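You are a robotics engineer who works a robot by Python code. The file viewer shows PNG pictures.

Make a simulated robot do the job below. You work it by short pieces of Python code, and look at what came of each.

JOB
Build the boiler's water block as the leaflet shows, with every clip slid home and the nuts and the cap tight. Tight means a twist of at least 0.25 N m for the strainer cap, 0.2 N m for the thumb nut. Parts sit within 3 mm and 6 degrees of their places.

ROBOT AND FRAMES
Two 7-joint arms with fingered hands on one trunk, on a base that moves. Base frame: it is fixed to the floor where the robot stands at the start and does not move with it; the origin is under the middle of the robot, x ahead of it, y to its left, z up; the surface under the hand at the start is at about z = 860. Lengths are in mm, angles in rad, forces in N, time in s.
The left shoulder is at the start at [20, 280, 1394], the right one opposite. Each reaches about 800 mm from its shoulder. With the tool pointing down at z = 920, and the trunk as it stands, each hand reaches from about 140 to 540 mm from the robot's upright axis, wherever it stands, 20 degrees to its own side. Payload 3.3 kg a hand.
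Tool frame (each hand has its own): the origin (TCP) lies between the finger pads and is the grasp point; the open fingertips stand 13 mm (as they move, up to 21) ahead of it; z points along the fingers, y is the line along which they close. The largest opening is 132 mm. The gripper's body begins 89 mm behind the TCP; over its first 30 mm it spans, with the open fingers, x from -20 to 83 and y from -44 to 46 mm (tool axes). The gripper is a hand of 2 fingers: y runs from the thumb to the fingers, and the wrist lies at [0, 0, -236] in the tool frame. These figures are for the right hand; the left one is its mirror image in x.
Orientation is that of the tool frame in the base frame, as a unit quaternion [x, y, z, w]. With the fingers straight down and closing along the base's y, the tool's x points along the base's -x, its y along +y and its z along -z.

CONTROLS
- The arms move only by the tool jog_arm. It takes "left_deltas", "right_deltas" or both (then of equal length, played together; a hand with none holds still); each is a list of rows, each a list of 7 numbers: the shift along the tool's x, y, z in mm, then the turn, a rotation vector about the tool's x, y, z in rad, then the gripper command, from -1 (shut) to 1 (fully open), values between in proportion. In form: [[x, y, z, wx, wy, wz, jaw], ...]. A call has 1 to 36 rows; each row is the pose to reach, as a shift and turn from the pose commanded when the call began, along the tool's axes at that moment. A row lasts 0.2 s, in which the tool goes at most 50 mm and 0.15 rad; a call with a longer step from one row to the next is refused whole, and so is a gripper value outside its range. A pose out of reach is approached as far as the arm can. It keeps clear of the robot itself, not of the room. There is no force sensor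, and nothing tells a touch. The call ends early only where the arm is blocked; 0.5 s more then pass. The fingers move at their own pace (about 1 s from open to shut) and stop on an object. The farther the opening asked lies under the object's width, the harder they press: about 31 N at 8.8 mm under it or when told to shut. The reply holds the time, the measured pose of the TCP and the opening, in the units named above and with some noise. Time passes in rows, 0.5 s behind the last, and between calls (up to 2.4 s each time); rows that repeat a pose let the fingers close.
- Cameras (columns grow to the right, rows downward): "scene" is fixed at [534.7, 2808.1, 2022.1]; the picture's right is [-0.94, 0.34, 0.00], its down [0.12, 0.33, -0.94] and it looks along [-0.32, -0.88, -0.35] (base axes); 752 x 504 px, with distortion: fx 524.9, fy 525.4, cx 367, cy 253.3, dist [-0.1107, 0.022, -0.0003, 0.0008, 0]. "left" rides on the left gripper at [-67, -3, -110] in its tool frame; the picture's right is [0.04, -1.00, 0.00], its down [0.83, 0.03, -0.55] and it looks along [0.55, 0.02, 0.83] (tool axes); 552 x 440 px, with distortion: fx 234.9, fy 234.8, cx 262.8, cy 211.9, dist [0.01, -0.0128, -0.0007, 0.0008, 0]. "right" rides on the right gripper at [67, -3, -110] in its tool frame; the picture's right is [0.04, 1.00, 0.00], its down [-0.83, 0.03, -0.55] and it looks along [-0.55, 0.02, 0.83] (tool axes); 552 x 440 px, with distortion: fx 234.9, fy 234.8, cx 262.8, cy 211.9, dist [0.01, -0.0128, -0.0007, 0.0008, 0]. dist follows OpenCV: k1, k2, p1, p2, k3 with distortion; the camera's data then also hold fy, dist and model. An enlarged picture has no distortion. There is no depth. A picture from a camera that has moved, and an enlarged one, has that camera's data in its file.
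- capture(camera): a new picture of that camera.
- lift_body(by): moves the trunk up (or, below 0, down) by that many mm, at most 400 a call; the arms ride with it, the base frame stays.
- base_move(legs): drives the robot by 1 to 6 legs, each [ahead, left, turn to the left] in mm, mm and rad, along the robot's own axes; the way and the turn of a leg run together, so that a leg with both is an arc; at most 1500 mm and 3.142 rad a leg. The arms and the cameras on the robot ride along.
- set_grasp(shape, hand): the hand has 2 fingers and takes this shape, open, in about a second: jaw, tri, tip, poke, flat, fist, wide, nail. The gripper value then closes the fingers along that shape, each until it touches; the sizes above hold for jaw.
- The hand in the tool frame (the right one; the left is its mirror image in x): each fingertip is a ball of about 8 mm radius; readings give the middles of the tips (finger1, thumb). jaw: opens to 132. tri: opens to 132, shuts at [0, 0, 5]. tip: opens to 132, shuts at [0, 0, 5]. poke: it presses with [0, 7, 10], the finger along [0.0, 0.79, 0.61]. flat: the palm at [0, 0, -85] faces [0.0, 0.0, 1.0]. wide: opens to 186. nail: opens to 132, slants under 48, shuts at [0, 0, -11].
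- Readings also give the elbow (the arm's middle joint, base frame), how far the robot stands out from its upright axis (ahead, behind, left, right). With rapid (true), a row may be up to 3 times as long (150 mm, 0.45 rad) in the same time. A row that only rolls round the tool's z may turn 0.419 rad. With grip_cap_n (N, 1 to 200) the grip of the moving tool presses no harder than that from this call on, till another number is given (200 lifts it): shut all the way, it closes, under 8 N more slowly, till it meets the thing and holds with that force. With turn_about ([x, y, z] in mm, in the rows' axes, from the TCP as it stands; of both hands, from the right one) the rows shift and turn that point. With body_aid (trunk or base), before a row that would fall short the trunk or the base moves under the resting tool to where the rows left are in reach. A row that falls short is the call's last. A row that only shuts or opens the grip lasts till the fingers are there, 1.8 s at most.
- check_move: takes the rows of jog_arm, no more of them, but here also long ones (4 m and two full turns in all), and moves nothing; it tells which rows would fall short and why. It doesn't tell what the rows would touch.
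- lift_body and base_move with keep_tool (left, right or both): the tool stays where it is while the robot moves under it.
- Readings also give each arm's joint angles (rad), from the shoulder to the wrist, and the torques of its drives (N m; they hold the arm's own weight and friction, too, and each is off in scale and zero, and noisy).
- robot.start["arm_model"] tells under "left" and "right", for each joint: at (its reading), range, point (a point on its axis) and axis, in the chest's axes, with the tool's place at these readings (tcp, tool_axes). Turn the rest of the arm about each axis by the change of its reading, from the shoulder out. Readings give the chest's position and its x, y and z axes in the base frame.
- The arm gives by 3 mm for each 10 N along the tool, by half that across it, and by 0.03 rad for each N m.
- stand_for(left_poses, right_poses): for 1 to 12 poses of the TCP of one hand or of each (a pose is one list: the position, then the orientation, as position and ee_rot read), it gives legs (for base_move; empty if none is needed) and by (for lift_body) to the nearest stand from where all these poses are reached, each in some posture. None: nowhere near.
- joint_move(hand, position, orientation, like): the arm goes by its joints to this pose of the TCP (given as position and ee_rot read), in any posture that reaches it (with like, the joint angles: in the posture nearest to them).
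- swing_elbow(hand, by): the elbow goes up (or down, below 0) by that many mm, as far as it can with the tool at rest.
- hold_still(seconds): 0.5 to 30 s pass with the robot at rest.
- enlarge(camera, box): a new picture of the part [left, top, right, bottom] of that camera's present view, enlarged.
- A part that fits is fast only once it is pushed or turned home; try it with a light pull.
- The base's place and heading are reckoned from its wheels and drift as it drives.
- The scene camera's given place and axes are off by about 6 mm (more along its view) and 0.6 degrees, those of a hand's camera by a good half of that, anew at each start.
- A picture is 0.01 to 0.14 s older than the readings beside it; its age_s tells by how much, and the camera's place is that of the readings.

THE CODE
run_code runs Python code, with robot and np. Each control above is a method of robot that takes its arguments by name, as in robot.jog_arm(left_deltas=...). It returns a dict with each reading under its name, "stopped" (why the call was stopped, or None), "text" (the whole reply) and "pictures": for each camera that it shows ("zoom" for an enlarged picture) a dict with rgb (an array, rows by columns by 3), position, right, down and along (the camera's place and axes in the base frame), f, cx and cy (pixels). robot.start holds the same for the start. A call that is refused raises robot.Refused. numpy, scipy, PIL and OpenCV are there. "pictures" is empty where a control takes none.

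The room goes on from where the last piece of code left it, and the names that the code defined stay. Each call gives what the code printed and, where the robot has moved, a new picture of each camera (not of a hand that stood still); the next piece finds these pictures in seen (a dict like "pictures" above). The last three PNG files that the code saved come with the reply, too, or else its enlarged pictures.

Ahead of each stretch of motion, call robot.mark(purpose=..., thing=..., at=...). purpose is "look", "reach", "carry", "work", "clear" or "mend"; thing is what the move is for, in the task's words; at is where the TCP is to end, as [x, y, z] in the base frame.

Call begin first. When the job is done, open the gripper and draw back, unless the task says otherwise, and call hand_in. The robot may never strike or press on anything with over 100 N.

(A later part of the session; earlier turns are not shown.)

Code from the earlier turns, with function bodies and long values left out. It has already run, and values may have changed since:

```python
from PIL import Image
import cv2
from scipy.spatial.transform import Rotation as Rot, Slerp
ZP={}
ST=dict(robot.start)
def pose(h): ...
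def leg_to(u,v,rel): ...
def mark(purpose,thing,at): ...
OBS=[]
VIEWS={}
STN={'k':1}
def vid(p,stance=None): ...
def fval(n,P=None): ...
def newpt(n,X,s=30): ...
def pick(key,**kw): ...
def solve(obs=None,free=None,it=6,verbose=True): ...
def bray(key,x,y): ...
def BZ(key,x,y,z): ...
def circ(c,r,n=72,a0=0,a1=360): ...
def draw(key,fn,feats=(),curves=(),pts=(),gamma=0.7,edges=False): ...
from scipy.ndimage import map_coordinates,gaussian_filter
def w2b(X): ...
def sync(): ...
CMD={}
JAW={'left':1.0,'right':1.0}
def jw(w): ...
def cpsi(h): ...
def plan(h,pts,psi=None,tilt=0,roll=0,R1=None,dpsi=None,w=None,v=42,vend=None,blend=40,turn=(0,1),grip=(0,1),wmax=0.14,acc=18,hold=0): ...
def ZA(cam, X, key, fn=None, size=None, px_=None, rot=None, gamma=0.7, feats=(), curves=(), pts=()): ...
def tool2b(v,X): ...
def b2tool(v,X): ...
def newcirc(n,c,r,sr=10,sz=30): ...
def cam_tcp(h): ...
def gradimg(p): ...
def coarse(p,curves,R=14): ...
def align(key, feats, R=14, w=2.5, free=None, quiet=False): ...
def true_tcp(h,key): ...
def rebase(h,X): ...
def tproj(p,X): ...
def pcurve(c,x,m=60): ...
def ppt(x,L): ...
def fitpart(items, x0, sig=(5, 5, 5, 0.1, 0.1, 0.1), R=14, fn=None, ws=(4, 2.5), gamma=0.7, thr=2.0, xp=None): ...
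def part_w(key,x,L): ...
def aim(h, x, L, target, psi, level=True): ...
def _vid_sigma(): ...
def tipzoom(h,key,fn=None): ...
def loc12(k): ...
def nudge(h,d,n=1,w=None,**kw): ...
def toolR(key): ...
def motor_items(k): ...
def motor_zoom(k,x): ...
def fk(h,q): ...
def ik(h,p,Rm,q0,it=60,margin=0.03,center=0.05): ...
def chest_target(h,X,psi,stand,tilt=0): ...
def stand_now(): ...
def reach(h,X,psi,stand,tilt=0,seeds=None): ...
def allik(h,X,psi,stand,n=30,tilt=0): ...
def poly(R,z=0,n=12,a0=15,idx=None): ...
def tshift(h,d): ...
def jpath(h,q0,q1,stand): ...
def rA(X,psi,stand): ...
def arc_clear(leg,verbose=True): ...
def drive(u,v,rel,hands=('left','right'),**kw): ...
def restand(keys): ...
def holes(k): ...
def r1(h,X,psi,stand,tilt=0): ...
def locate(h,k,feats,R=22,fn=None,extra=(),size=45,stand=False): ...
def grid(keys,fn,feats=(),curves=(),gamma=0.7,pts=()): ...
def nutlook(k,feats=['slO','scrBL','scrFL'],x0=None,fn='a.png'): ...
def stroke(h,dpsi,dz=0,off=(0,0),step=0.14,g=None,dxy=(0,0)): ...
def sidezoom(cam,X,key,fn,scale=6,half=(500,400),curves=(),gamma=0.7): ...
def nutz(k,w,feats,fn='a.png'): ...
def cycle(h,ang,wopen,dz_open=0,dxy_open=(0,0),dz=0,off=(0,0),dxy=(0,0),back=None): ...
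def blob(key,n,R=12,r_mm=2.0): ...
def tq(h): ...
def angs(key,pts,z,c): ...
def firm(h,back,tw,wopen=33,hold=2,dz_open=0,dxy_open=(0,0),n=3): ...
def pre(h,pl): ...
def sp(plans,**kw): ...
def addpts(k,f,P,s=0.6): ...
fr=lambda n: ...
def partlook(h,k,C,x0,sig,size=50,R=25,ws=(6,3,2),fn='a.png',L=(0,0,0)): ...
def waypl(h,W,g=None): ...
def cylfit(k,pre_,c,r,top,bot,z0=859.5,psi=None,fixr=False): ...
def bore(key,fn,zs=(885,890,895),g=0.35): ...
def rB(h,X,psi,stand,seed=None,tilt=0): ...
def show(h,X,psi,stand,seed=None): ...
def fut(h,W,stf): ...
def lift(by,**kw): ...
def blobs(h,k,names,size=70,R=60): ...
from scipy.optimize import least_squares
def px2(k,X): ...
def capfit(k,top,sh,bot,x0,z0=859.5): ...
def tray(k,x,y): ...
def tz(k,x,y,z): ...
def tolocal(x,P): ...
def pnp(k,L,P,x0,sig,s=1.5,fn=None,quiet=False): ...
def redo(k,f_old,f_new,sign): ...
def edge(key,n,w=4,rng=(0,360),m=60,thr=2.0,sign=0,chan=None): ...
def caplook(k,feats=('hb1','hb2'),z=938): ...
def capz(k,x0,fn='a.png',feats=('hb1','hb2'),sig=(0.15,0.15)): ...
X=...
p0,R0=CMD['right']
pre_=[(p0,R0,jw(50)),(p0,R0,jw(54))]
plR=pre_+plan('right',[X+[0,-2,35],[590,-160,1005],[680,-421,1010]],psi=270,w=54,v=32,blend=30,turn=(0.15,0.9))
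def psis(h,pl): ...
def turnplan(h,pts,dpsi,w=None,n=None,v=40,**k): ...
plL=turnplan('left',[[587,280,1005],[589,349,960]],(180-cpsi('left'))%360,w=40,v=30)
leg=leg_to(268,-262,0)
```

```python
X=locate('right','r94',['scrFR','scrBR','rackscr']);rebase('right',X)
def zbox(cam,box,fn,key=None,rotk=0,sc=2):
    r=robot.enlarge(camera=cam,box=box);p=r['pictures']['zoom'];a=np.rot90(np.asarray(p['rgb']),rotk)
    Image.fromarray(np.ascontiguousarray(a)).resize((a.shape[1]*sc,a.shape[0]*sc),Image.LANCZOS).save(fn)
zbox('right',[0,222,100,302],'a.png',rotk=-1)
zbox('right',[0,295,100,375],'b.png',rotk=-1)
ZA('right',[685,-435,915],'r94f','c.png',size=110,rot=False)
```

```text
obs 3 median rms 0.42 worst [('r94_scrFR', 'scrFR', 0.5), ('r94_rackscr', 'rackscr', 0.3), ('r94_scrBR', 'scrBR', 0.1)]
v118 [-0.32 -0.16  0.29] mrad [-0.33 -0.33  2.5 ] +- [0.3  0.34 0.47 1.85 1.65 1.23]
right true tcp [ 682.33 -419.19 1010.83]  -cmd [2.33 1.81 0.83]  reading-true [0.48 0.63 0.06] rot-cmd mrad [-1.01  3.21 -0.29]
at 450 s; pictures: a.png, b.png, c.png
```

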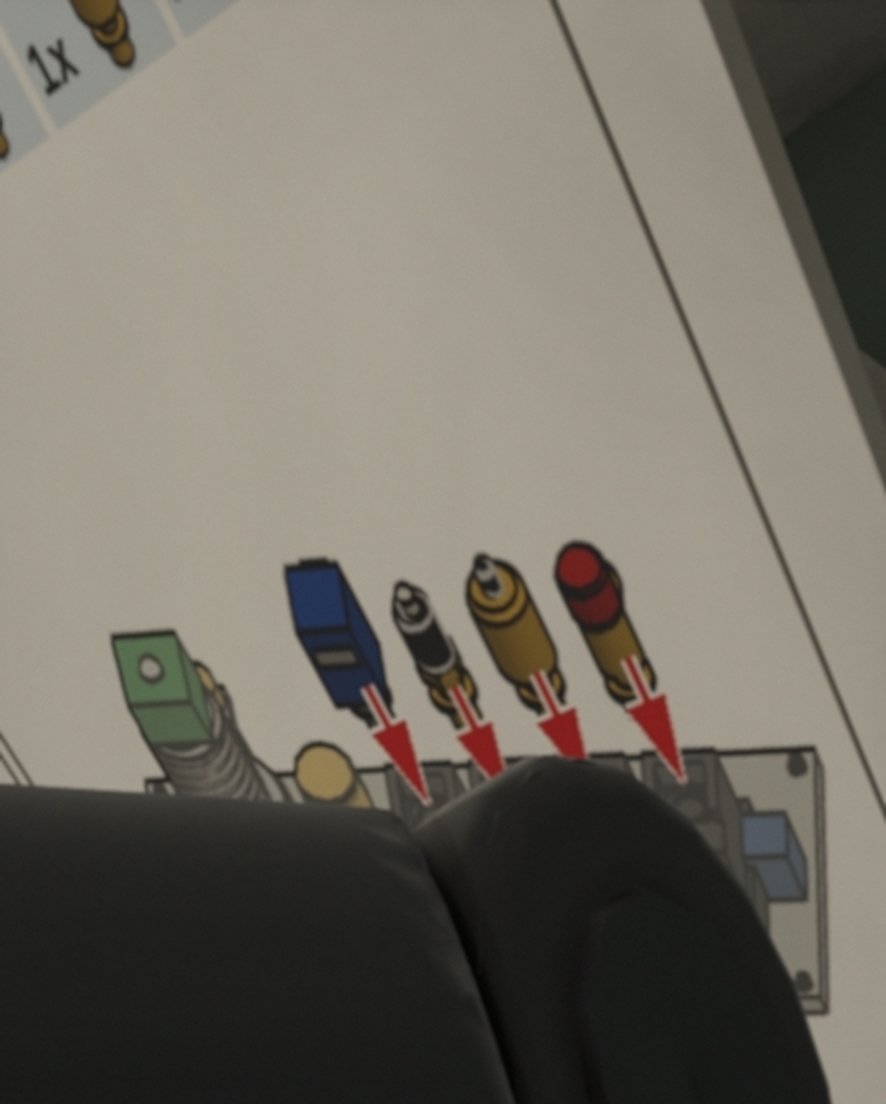

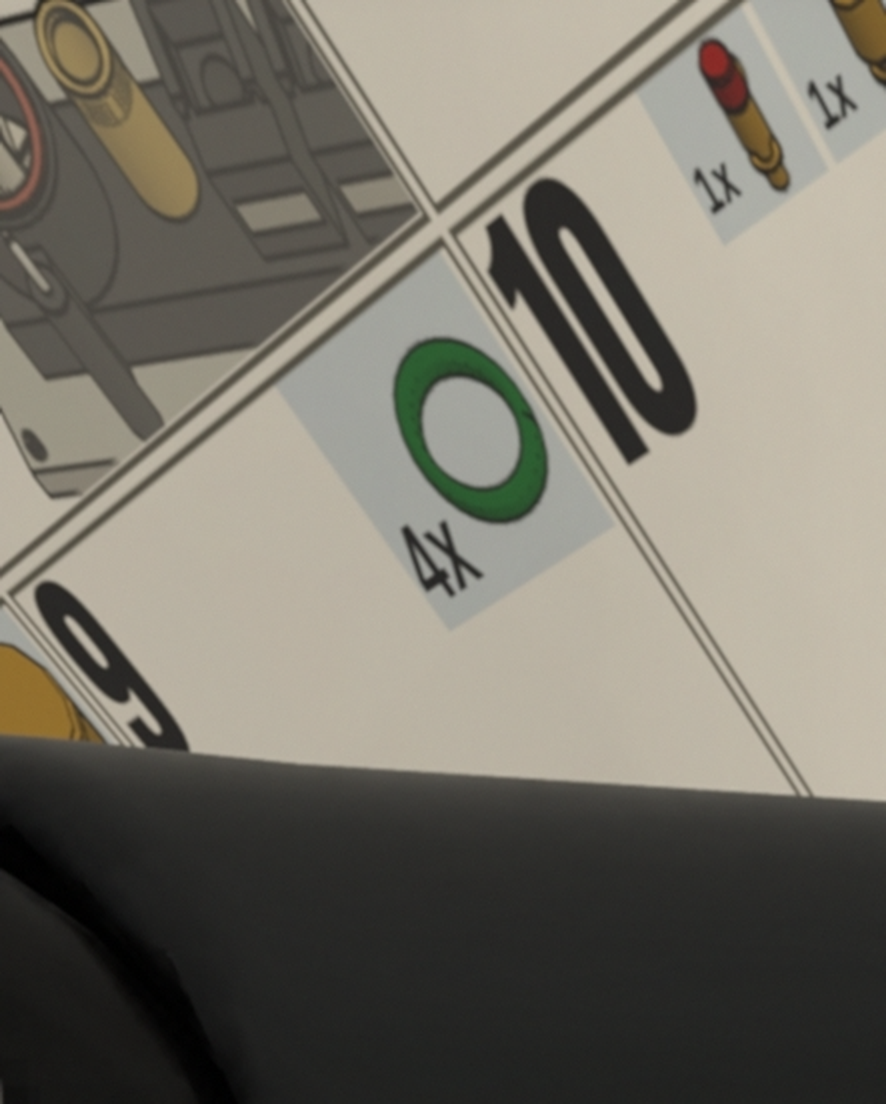

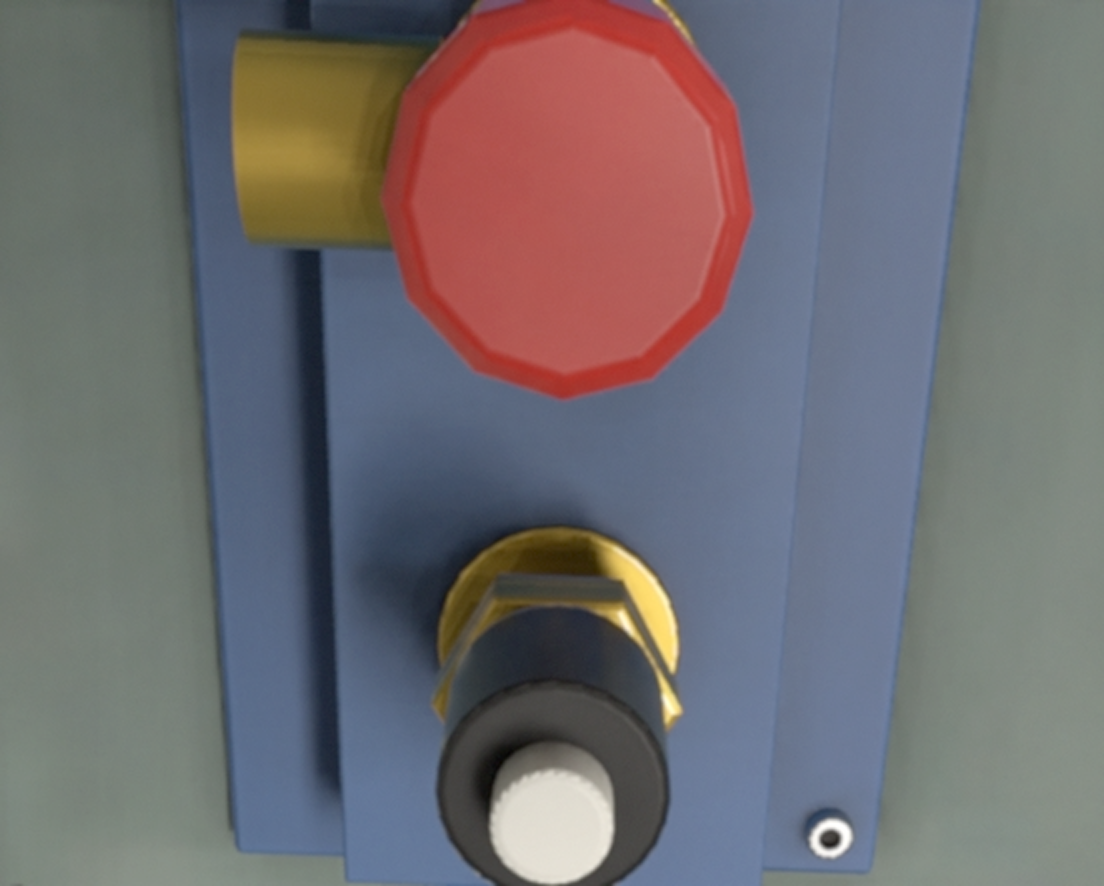

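```python
ZA('right',[685,-407,910],'r94se',size=65,rot=False);ZA('right',[685,-462,925],'r94sa',size=70,rot=False);ZA('right',[685,-510,925],'r94tw',size=80,rot=False)
ZA('right',[585,-470,865],'r94k2',size=70,rot=False);ZA('right',[478,-419,865],'r94k1',size=70,rot=False)
XL=locate('left','l94',['trayscr'])
ZA('left',[885,375,865],'l94k3',size=70,rot=False)
for i in range(1,5): ZA('left',fval('o%d'%i),'l94o%d'%i,size=50,rot=False)
ZA('left',[570,315,865],'l94ts',size=50,rot=False)
grid(['r94se','r94sa','r94tw','l94k3','l94o4','l94ts'],'a.png',feats=['o4'])
ZA('scene',[685,-490,910],'s94','b.png',size=110)
```

```text
obs 1 median rms 0.08 worst [('l94_trayscr', 'trayscr', 0.1)]
v119 [-0.5  -0.33  0.11] mrad [-0.3   0.19 -0.77] +- [0.58 0.75 0.63 1.73 1.95 1.73]
left true tcp [587.11 349.23 958.3 ]  -cmd [-1.89  0.23 -1.7 ]  reading-true [ 0.82 -0.49  0.2 ] rot-cmd mrad [-4.29 11.09  5.93]
at 450 s; pictures: a.png, b.png
```

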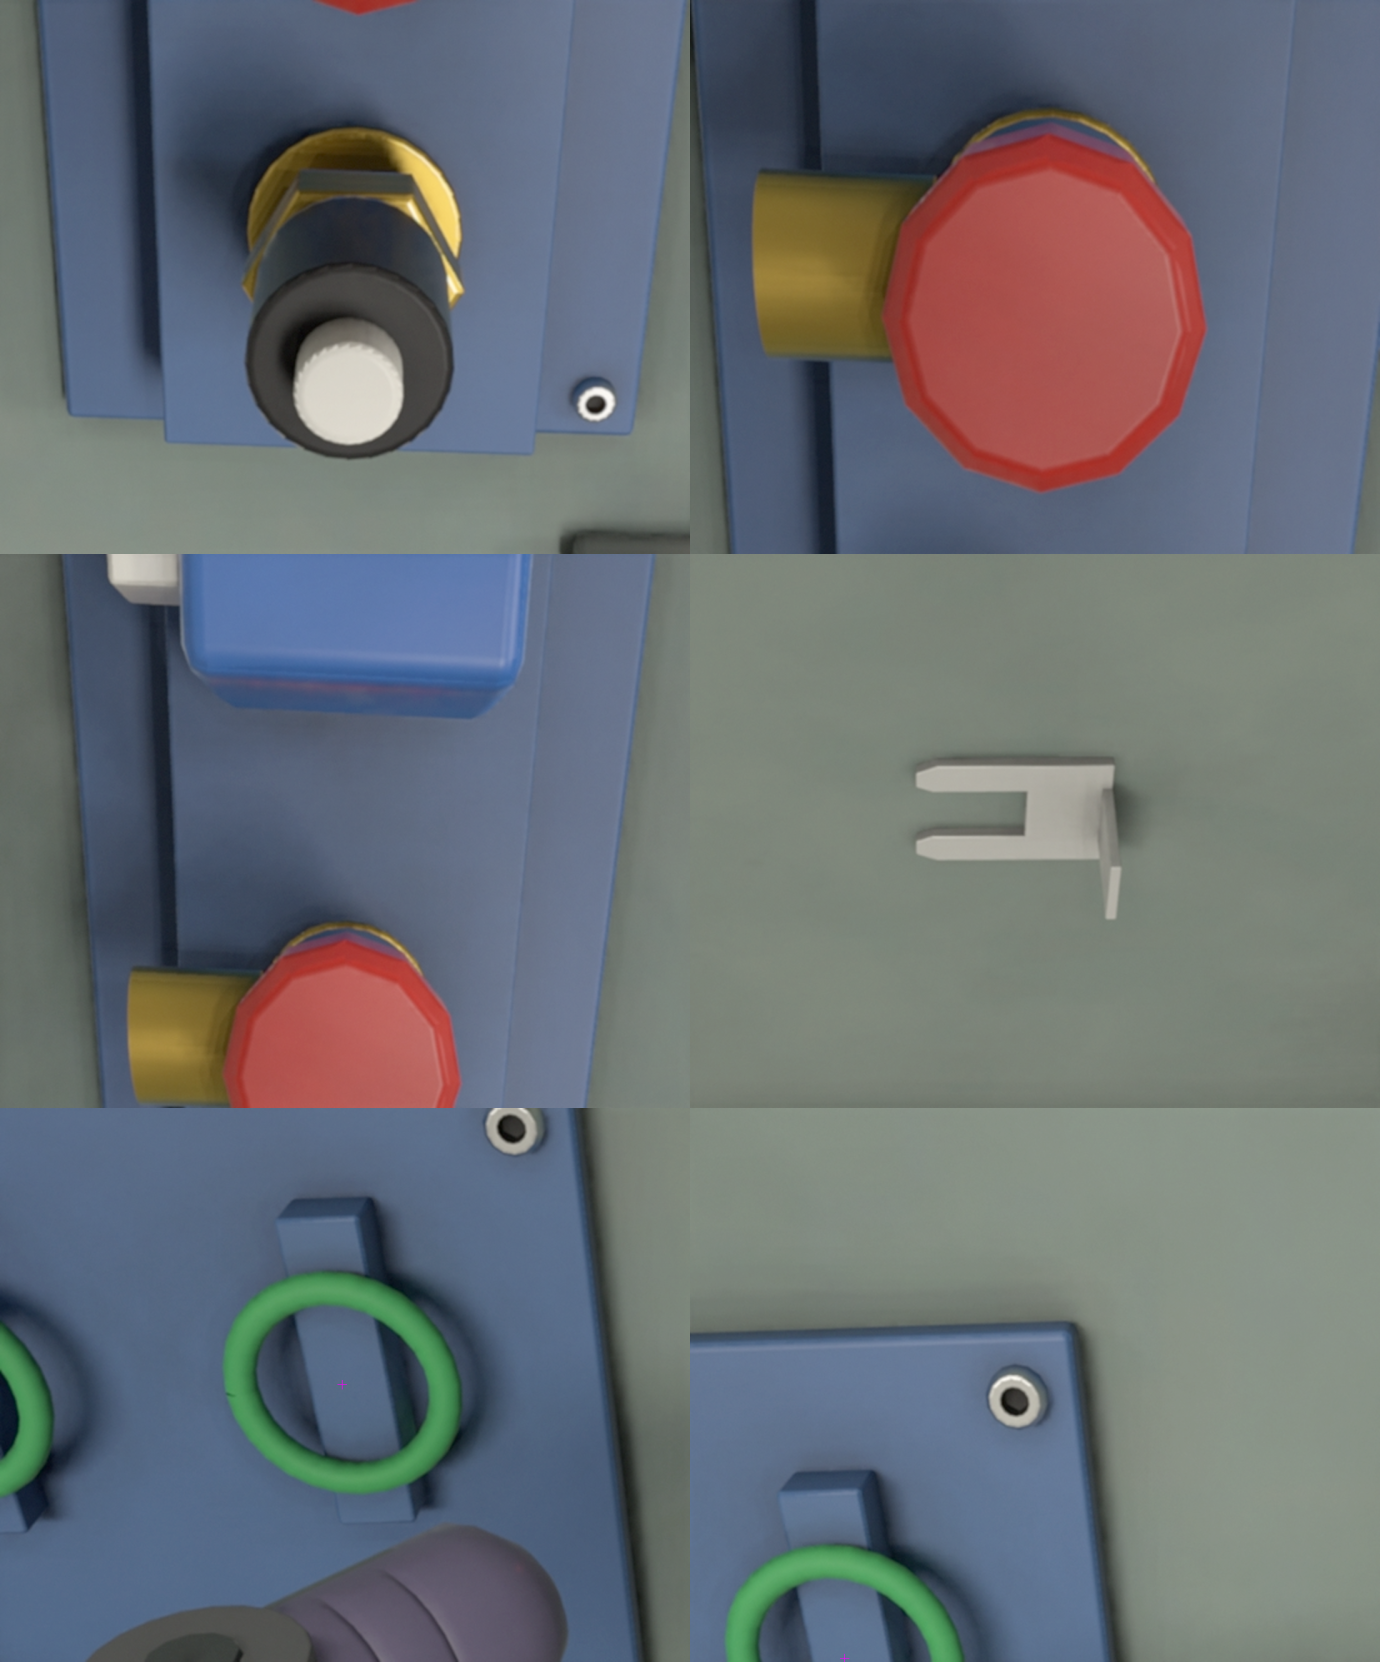

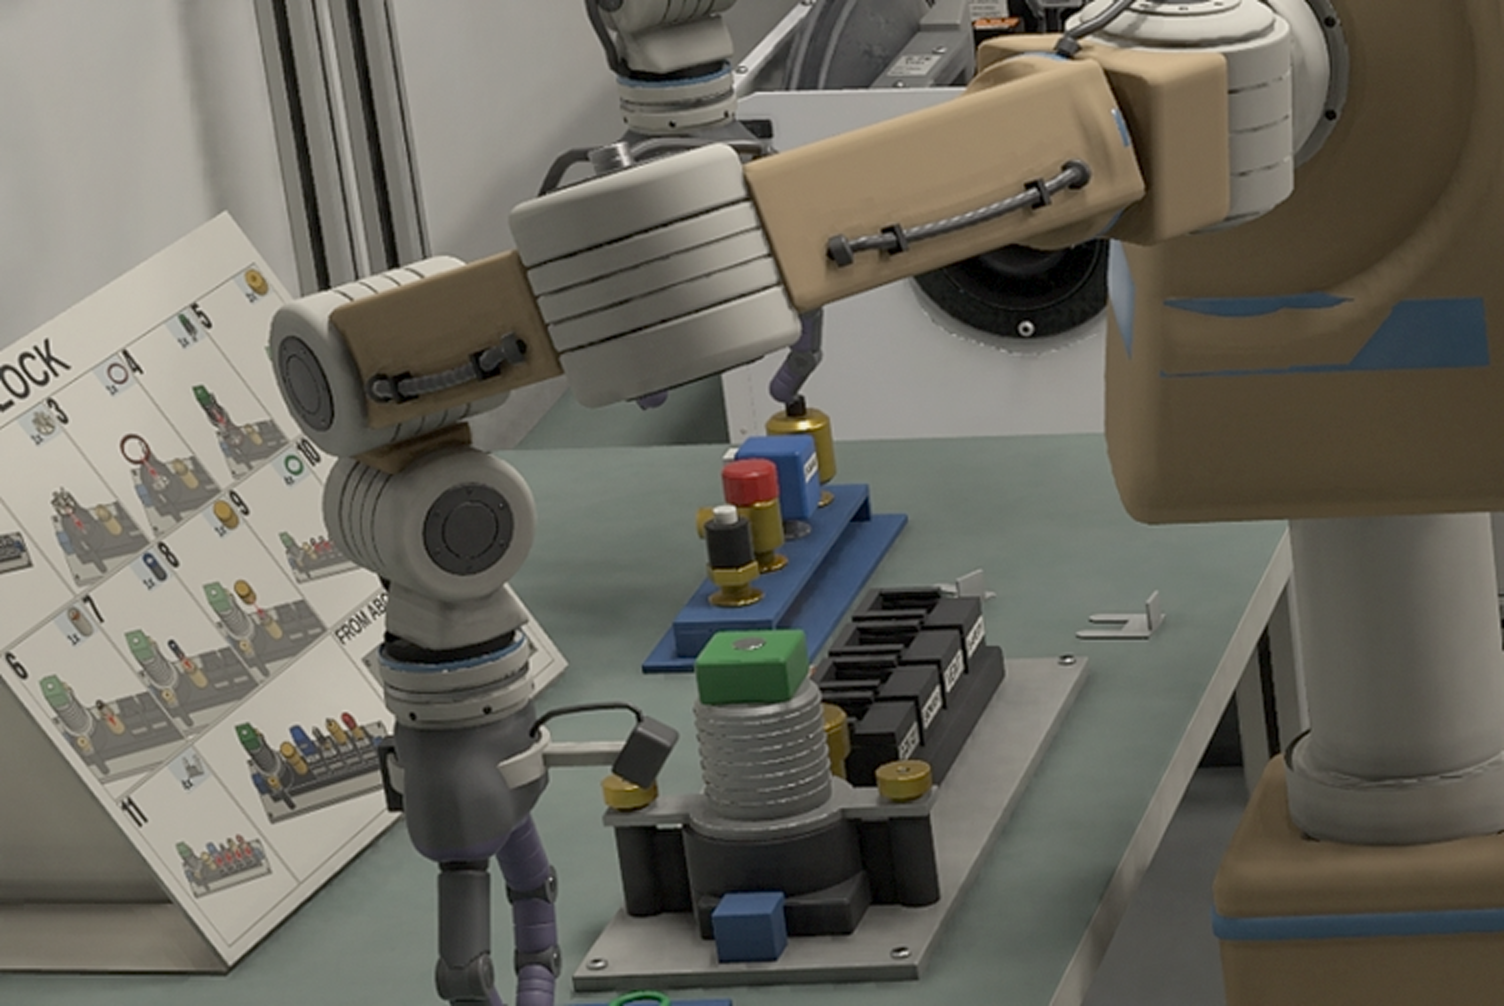

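```python
for nm,p_,vv in (('vent',(797,400),-572),('3way',(778,440),-518),('safety',(750,466),-462),('sensor',(725,509),-407)):
    o,d=bray('s94',*p_);print(nm,(o+d*(vv-o[1])/d[1]).round(1))
P=BZ('l94ts',(1015-690)/0.625,(1401-1108)/0.625,fval('trayscr')[2]);print(P,fval('trayscr'))
newpt('trayscr2',P,s=1.0);pick('l94ts',trayscr2=((1015-690)/0.625,(1401-1108)/0.625))
rebase('left',XL)
mark('reach','first O-ring',[599,140,878])
r=drive(268,-262,0);print(ST['stopped'])
kl=blobs('left','l95',['trayscr','scrBL'],size=60,R=60)
restand(kl);print(stand_now());XL=true_tcp('left',kl[0]);rebase('left',XL)
ZA('left',fval('o1'),'l95o',size=50,rot=False)
grid(kl+['l95o'],'a.png',feats=['trayscr','scrBL','o1'])
```

```text
vent [ 682.6 -572.   949.7]
3way [ 681.4 -518.   943.1]
safety [ 683.2 -462.   946.2]
sensor [ 684.4 -407.   939.6]
[571.54 313.09 866.83] [737.49 116.53 866.83]
stand [ 270.7 -259.6   -0.1 1329.9]
left uvz [594.95 144.38 959.49] psi 180.81 lean(mrad) [-9.89 -1.44] w 40.0 tips [[0.2, 28.7, 4.8], [0.1, -28.3, 5.0]]
   q [1.658, 1.082, -1.977, 1.902, -1.244, -0.063, 0.813] tau [9.54, -0.96, 4.61, 0.64, -0.11, 0.02, 0.03] elbow [ 448.  263. 1332.] chest z 1329.9 t 451.9
   meas-cmd [-1.71 -2.17  1.4 ] rot mrad [-1.41  9.89  5.2 ]
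right uvz [ 697.51 -624.39 1009.78] psi 270.63 lean(mrad) [-3.2  2.4] w 54.5 tips [[-0.1, 34.6, 5.8], [0.6, -35.5, 5.5]]
   q [1.887, 0.698, -2.204, 1.529, -1.148, 0.255, -0.77] tau [13.33, -2.34, 3.62, -1.52, -0.07, 0.03, -0.04] elbow [ 522. -712. 1390.] chest z 1329.9 t 451.9
   meas-cmd [-1.27 -3.4  -0.85] rot mrad [2.4  3.2  2.01]
None
obs 2 median rms 0.05 worst [('l95_trayscr', 'trayscr', 0.1), ('l95_scrBL', 'scrBL', 0.0)]
st5 [-1.09 -4.03 -0.32] mrad [ 0.9   0.53 -6.89] +- [1.14 1.   0.61 1.46 1.44 3.07]
(np.float64(269.1357877711311), np.float64(-259.1894681210533), np.float64(-0.21654159606667636), 1329.9)
left true tcp [593.61 143.79 958.32]  -cmd [-2.24 -2.79  0.36]  reading-true [0.53 0.62 1.04] rot-cmd mrad [-0.54 10.14  6.73]
at 452 s; pictures: scene, right, left, a.png
```

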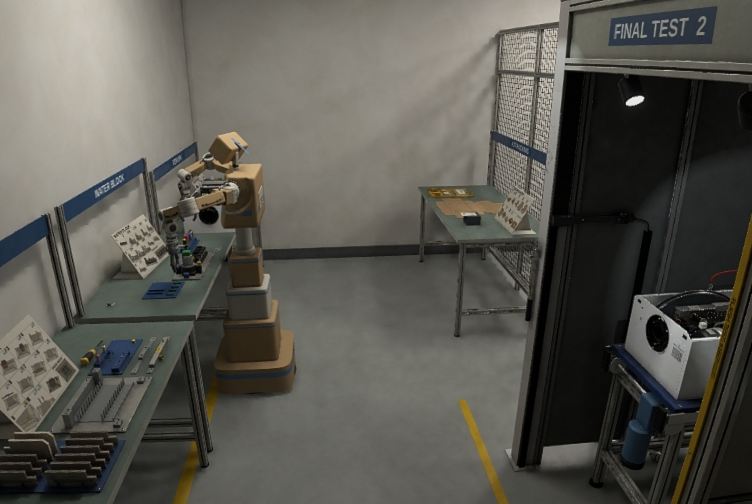

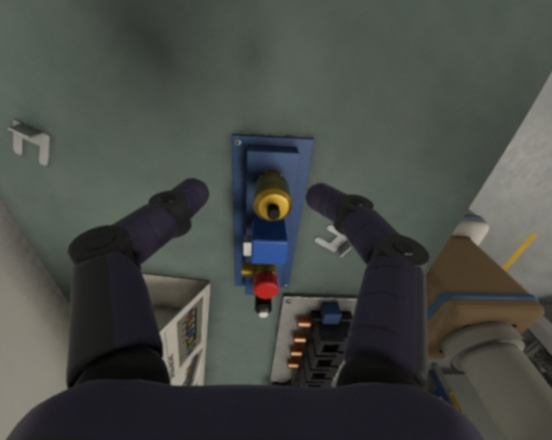

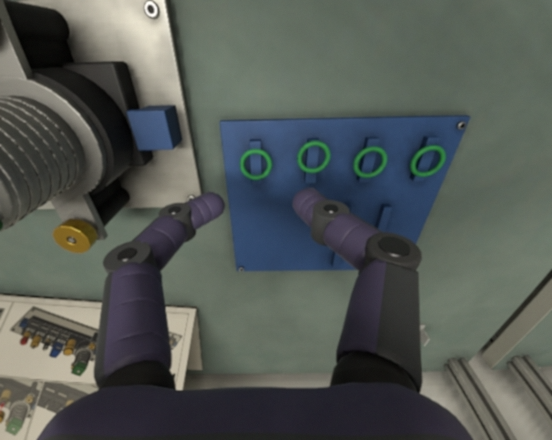

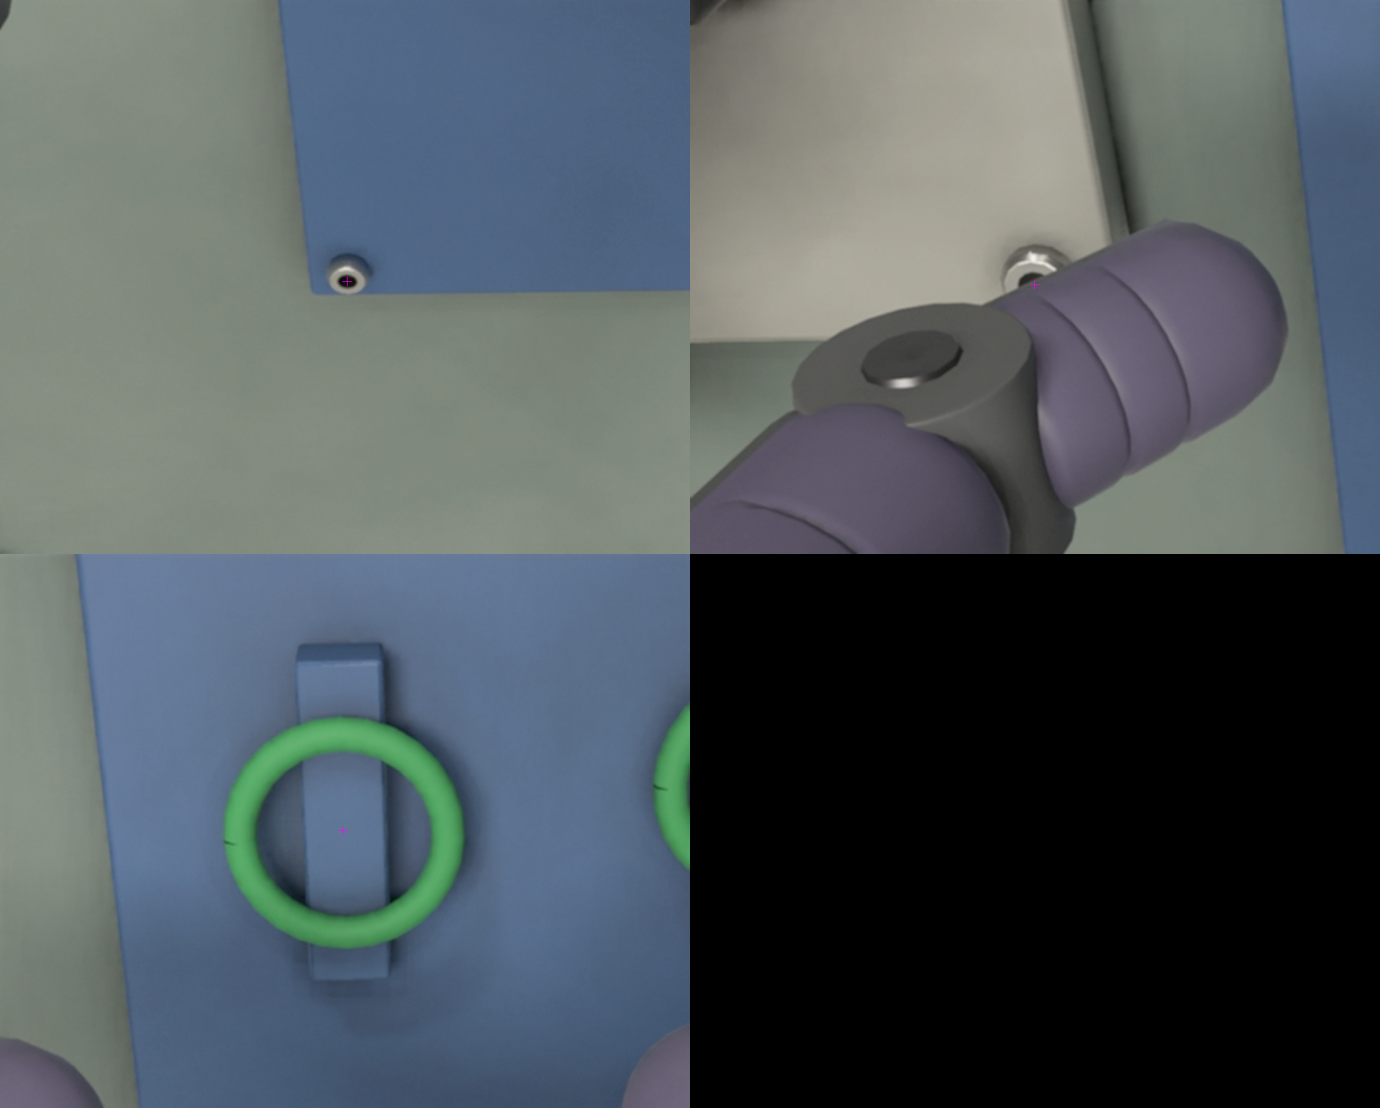

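```python
OBS[:]=[o for o in OBS if o['key']!='l95_scrBL']
kl=['l95_trayscr']+blobs('left','l95',['scrFL','trayscr2'],size=40,R=32);kr=blobs('right','r95',['rackscr','scrBR'],size=60,R=50)
solve([o for o in OBS if o['v'] in(vid(ZP[kl[0]]),vid(ZP[kr[0]]),vid(ZP['l94ts']))],lambda n:n.startswith('st%d_'%STN['k']) or n.startswith('trayscr2') or (n.split('_')[0] in VIEWS));sync();print(stand_now(),fval('trayscr2'))
XL=true_tcp('left',kl[0]);rebase('left',XL);XR=true_tcp('right',kr[0]);rebase('right',XR)
def greenpts(k,near=None,rad=None):
    a=gaussian_filter(np.asarray(ZP[k]['rgb']).astype(np.float32),(0.7,0.7,0));g=(a[...,1]-np.maximum(a[...,0],a[...,2]))/(a.sum(2)+30)
    top=np.percentile(g[g>0.06],70) if (g>0.06).sum()>50 else 0.15;U=4
    G=cv2.resize(g,None,fx=U,fy=U,interpolation=cv2.INTER_CUBIC);cs,_=cv2.findContours((G>top*0.42).astype(np.uint8),cv2.RETR_LIST,cv2.CHAIN_APPROX_NONE)
    P=np.vstack([c[::14,0] for c in cs if len(c)>150]).astype(float);P=(P+0.5)/U-0.5
    H,W=g.shape;P=P[(P[:,0]>2)&(P[:,1]>2)&(P[:,0]<W-3)&(P[:,1]<H-3)]
    return (P+0.5)*2-0.5
def rays(k,P):
    o=bray(k,*P[0])[0];return o,np.array([bray(k,*p_)[1] for p_ in P])
def ringdist(o,D,c,n,R):
    a=np.cross(n,[0,1,0]);a/=np.linalg.norm(a);b=np.cross(n,a)
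    t=((c-o)@n)/(D@n);Q=o+D*t[:,None]-c;th=np.arctan2(Q@b,Q@a)
    for _ in range(4):
        C=c+R*(np.cos(th)[:,None]*a+np.sin(th)[:,None]*b);T=-np.sin(th)[:,None]*a+np.cos(th)[:,None]*b
        E=(C-o);E=E-D*(E*D).sum(1)[:,None];Tp=T-D*(T*D).sum(1)[:,None];th=th-np.clip((E*Tp).sum(1)/((Tp*Tp).sum(1)*R+1e-6),-0.3,0.3)
    C=c+R*(np.cos(th)[:,None]*a+np.sin(th)[:,None]*b);E=C-o;E=E-D*(E*D).sum(1)[:,None];return np.linalg.norm(E,axis=1)
nrm=lambda a,b:np.array([a,b,1])/np.sqrt(1+a*a+b*b)
def ringdata(k,c,lim=5):
    P=greenpts(k);o,D=rays(k,P);D/=np.linalg.norm(D,axis=1)[:,None];m=ringdist(o,D,np.array(c,float),nrm(0,0),12.2)<lim+2.1;return o,D[m],P[m]
for i in range(1,5): ZA('left',fval('o%d'%i),'l95o%d'%i,size=50,rot=False)
DD={(s,i):ringdata(s+'o%d'%i,fval('o%d'%i)) for s in('l94','l95') for i in range(1,5)}
def res(x):
    return np.concatenate([ringdist(o,D,np.r_[x[3+2*(i-1):5+2*(i-1)],x[2]],nrm(0,0),x[0])-x[1] for (s,i),(o,D,P) in DD.items()])
s_=least_squares(res,np.r_[12.2,2.1,873.5,np.concatenate([fval('o%d'%i)[:2] for i in range(1,5)])],loss='soft_l1',f_scale=0.1);print(s_.x.round(2),np.median(abs(s_.fun)))
grid(kl+kr+['l95o4'],'a.png',feats=['trayscr','scrFL','trayscr2','rackscr','scrBR'],curves=[circ([*s_.x[9:11],s_.x[2]],s_.x[0],40)])
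```

```text
obs 7 median rms 0.18 worst [('l95_trayscr', 'trayscr', 0.4), ('r95_scrBR', 'scrBR', 0.2), ('l95_scrFL', 'scrFL', 0.2), ('l94_trayscr', 'trayscr', 0.2), ('l95_trayscr2', 'trayscr2', 0.1)]
(np.float64(271.42254120719656), np.float64(-260.6630241842455), np.float64(0.031242903580927236), 1329.9) [571.79 313.12 867.12]
left true tcp [592.6  143.6  958.65]  -cmd [-0.74  0.02  0.27]  reading-true [1.27 0.6  0.76] rot-cmd mrad [-0.92  8.94  5.  ]
right true tcp [ 698.23 -623.42 1010.53]  -cmd [-1.54 -2.55 -0.07]  reading-true [ 0.28 -0.86 -0.78] rot-cmd mrad [ 1.69  1.4  -0.85]
[ 12.21   1.88 874.4  599.17 140.06 593.65 190.32 599.49 239.97 599.63 289.96] 0.07148737507872893
at 452 s; pictures: a.png
```

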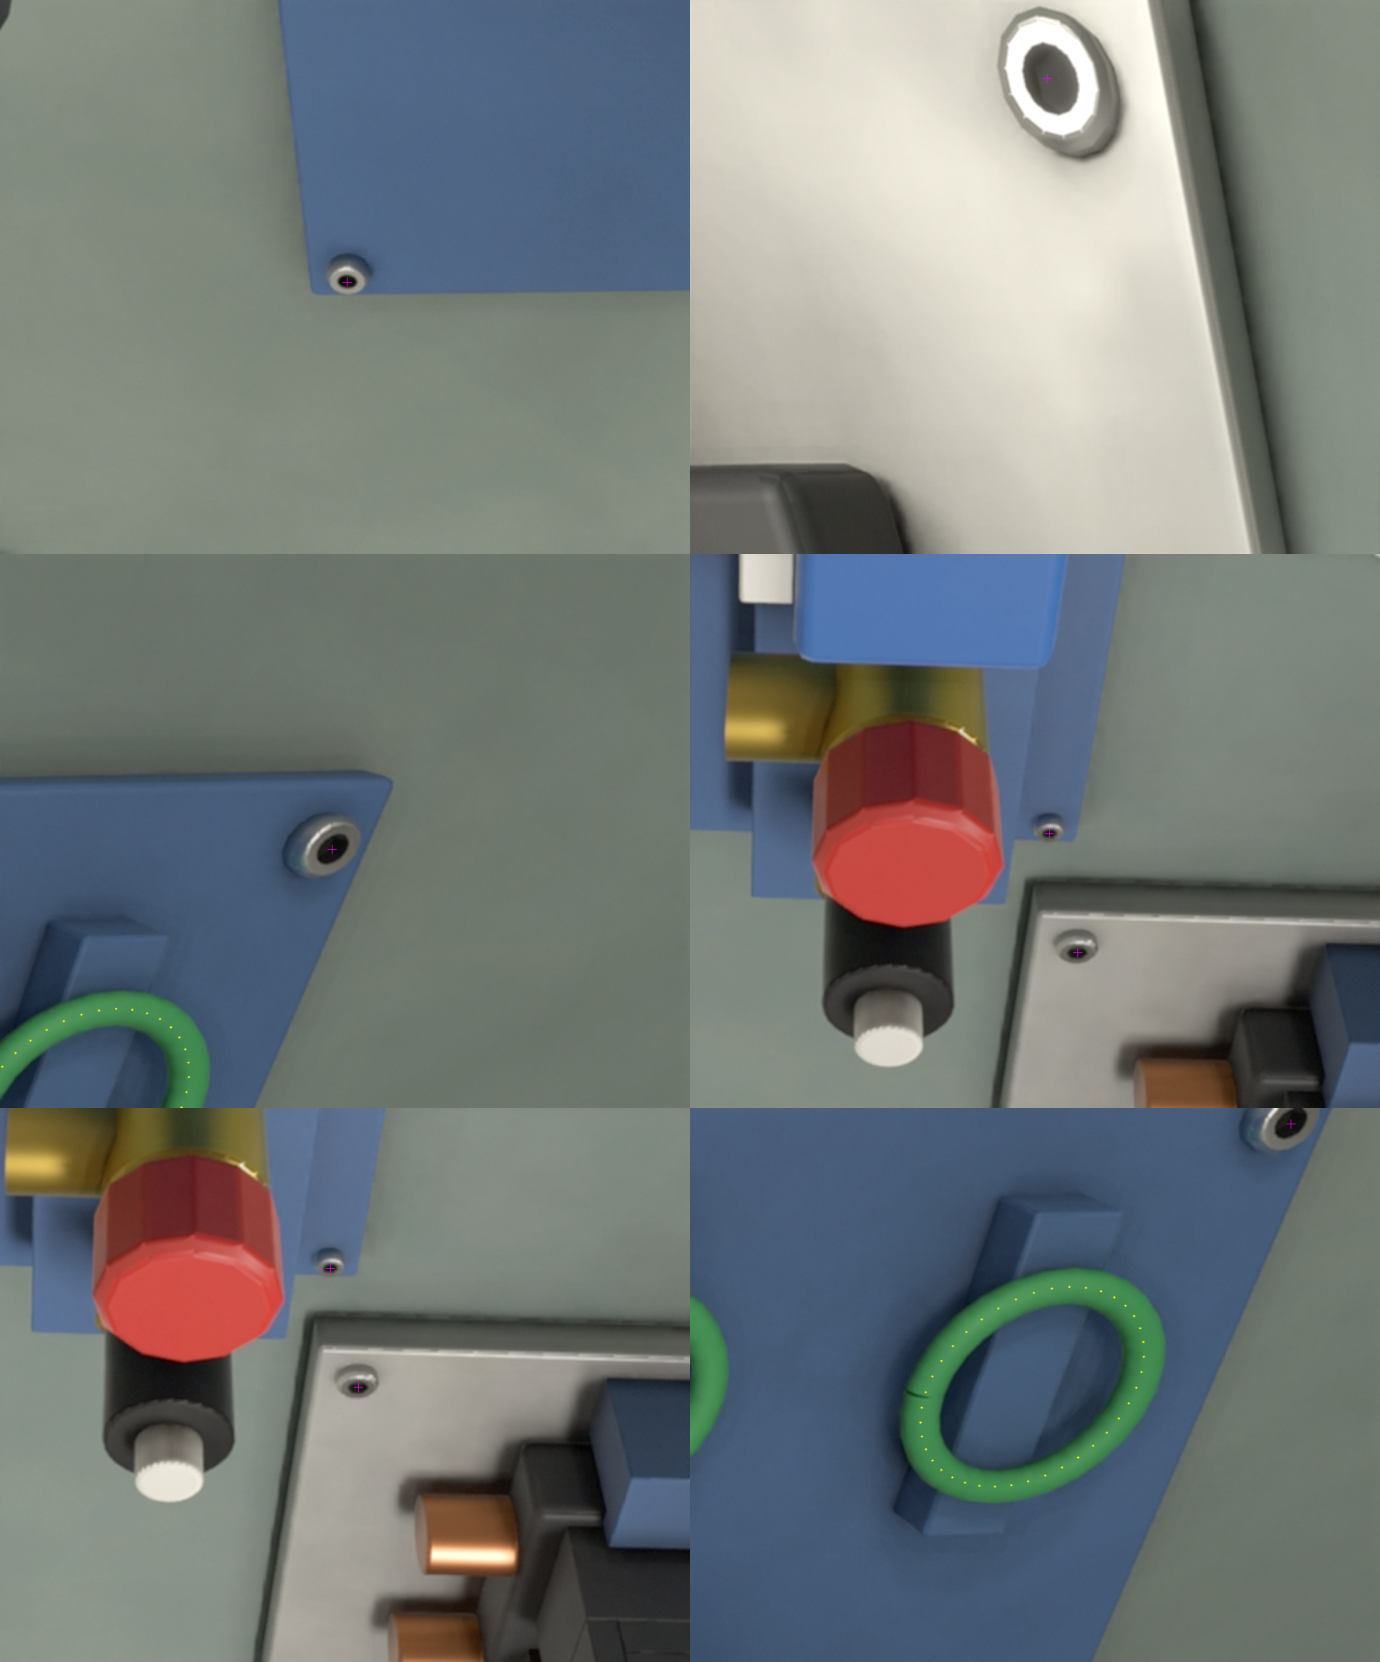

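```python
RING={i:np.r_[s_.x[3+2*(i-1):5+2*(i-1)],874.3] for i in range(1,5)}
ZA('right',[683,-572,925],'r95ve',size=70,rot=False);ZA('right',[683,-518,925],'r95tw',size=80,rot=False);ZA('right',[683,-462,930],'r95sa',size=70,rot=False);ZA('right',[683,-407,925],'r95se',size=70,rot=False);ZA('right',[943,-594,865],'r95k4',size=80,rot=False)
def ringfit(k,c0,fn='a.png',tilt=0.15,lim=5,sz=3):
    o,D,P=ringdata(k,c0,lim);c0=np.array(c0,float)
    f=lambda x:np.r_[(ringdist(o,D,x[:3],nrm(*x[3:5]),12.21)-x[5])/0.1,(x[:2]-c0[:2])/5,(x[2]-c0[2])/sz,x[3:5]/tilt,(x[5]-1.9)/0.1]
    s=least_squares(f,np.r_[c0,0,0,1.9],loss='soft_l1');s=least_squares(f,s.x,loss='cauchy',f_scale=1.5);x=s.x;v=vid(ZP[k]);ct=b2tool(v,x[:3])[0]
    n=nrm(*x[3:5]);a=np.cross(n,[0,1,0]);a/=np.linalg.norm(a);b=np.cross(n,a);t=np.linspace(0,2*np.pi,48)[:,None]
    print('ring',x[:3].round(2),'lean deg',np.degrees(np.arctan(x[3:5])).round(1),'tool',ct.round(2),'med',np.median(abs(s.fun[:len(D)])*0.1).round(2),len(D))
    if fn: draw(k,fn,curves=[x[:3]+12.21*(np.cos(t)*a+np.sin(t)*b)])
    return x,ct
def ringlook(k,ct0=(0,0,5.3),**kw):
    p,Rm=pose('left');ZA('left',w2b(p+Rm.apply(ct0)),k,size=55,rot=False);return ringfit(k,tool2b(vid(ZP[k]),np.array(ct0,float))[0],**kw)
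T=RING[1]+[0,0,5.6]
pl=plan('left',[T+[0,0,25],T],psi=142,w=37,v=22,turn=(0,0.75),blend=15)
r=sp({'left':pl},grip_cap_n=5)
x,ct=ringlook('l96o',tilt=0.01)
```

```text
left uvz [599.71 138.46 880.61] psi 142.41 lean(mrad) [-12.54  -1.67] w 38.1 tips [[0.2, 27.8, 4.5], [-0.3, -27.2, 4.9]]
   q [1.464, 0.967, -2.058, 1.712, -1.009, -0.136, 0.061] tau [9.79, 1.05, 4.49, 0.93, 0.02, 0.05, -0.02] elbow [ 471.  244. 1297.] chest z 1332.1 t 454.2
   meas-cmd [ 0.54 -1.6   0.71] rot mrad [-1.63 12.54  7.23] rows 7
ring [601.63 141.24 873.63] lean deg [-0.4 -0.3] tool [-0.27 -0.38  5.61] med 0.03 372
at 454 s; pictures: scene, left, a.png
```

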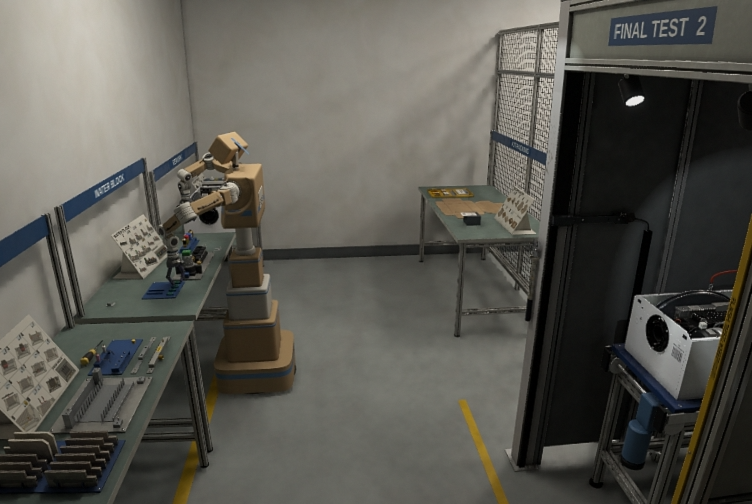

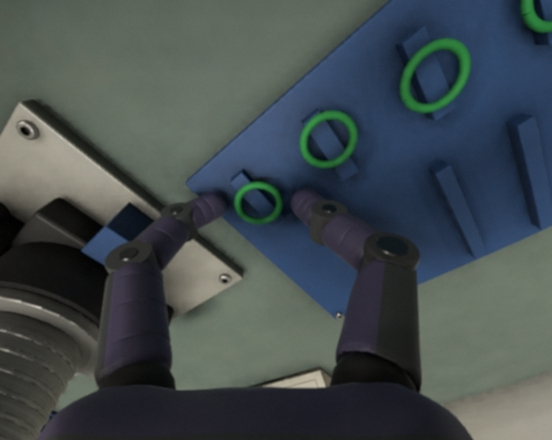

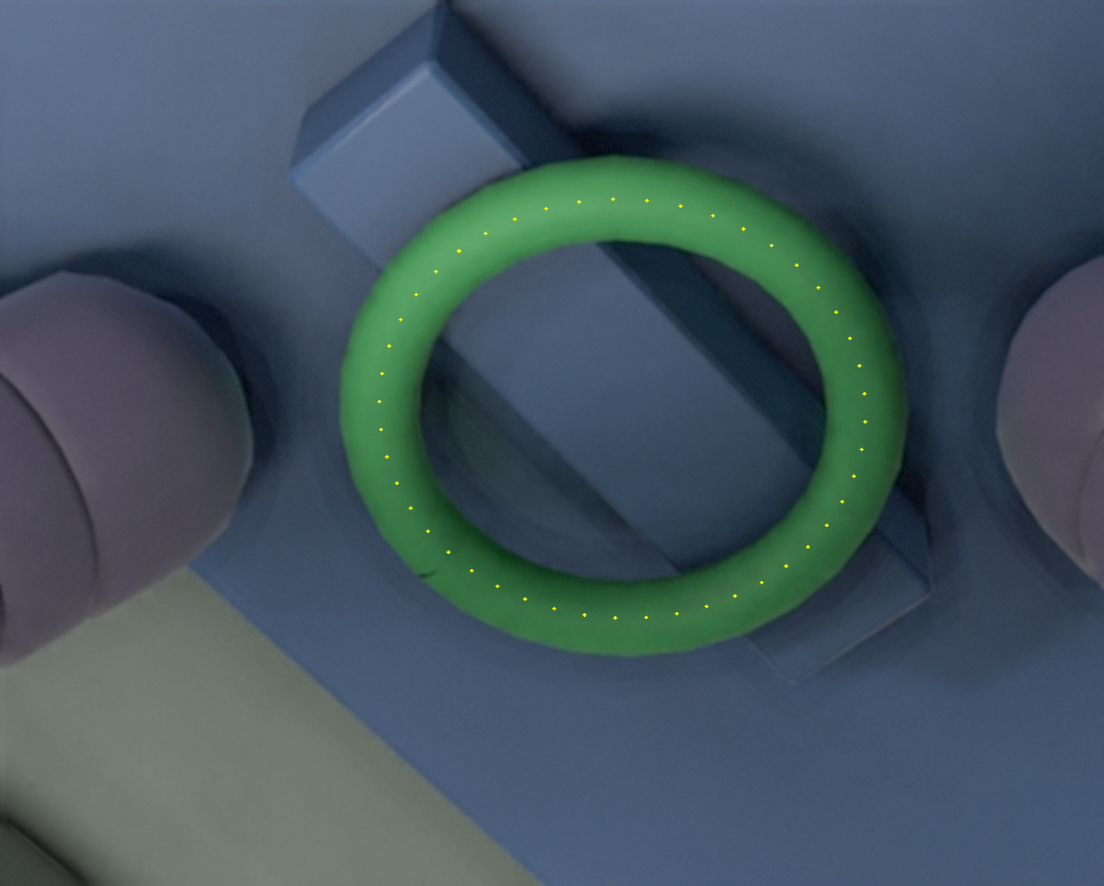

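```python
p0,R0=CMD['left']
r=sp({'left':[(p0,R0,-1)]},grip_cap_n=5)
x,ct=ringlook('l97o')
```

```text
left uvz [599.74 138.36 880.91] psi 142.41 lean(mrad) [-12.54  -1.67] w 24.3 tips [[-0.5, 20.5, 5.6], [-0.2, -19.9, 5.7]]
   q [1.464, 0.967, -2.058, 1.714, -1.011, -0.136, 0.061] tau [9.71, 1.24, 4.08, 0.92, -0.13, 0.06, 0.06] elbow [ 471.  244. 1297.] chest z 1332.1 t 454.9
   meas-cmd [ 0.57 -1.7   1.01] rot mrad [-1.63 12.54  7.23] rows 1
ring [601.4  140.61 873.63] lean deg [-0.6 -0.4] tool [-0.17  0.27  5.92] med 0.04 372
at 455 s; pictures: scene, left, a.png
```

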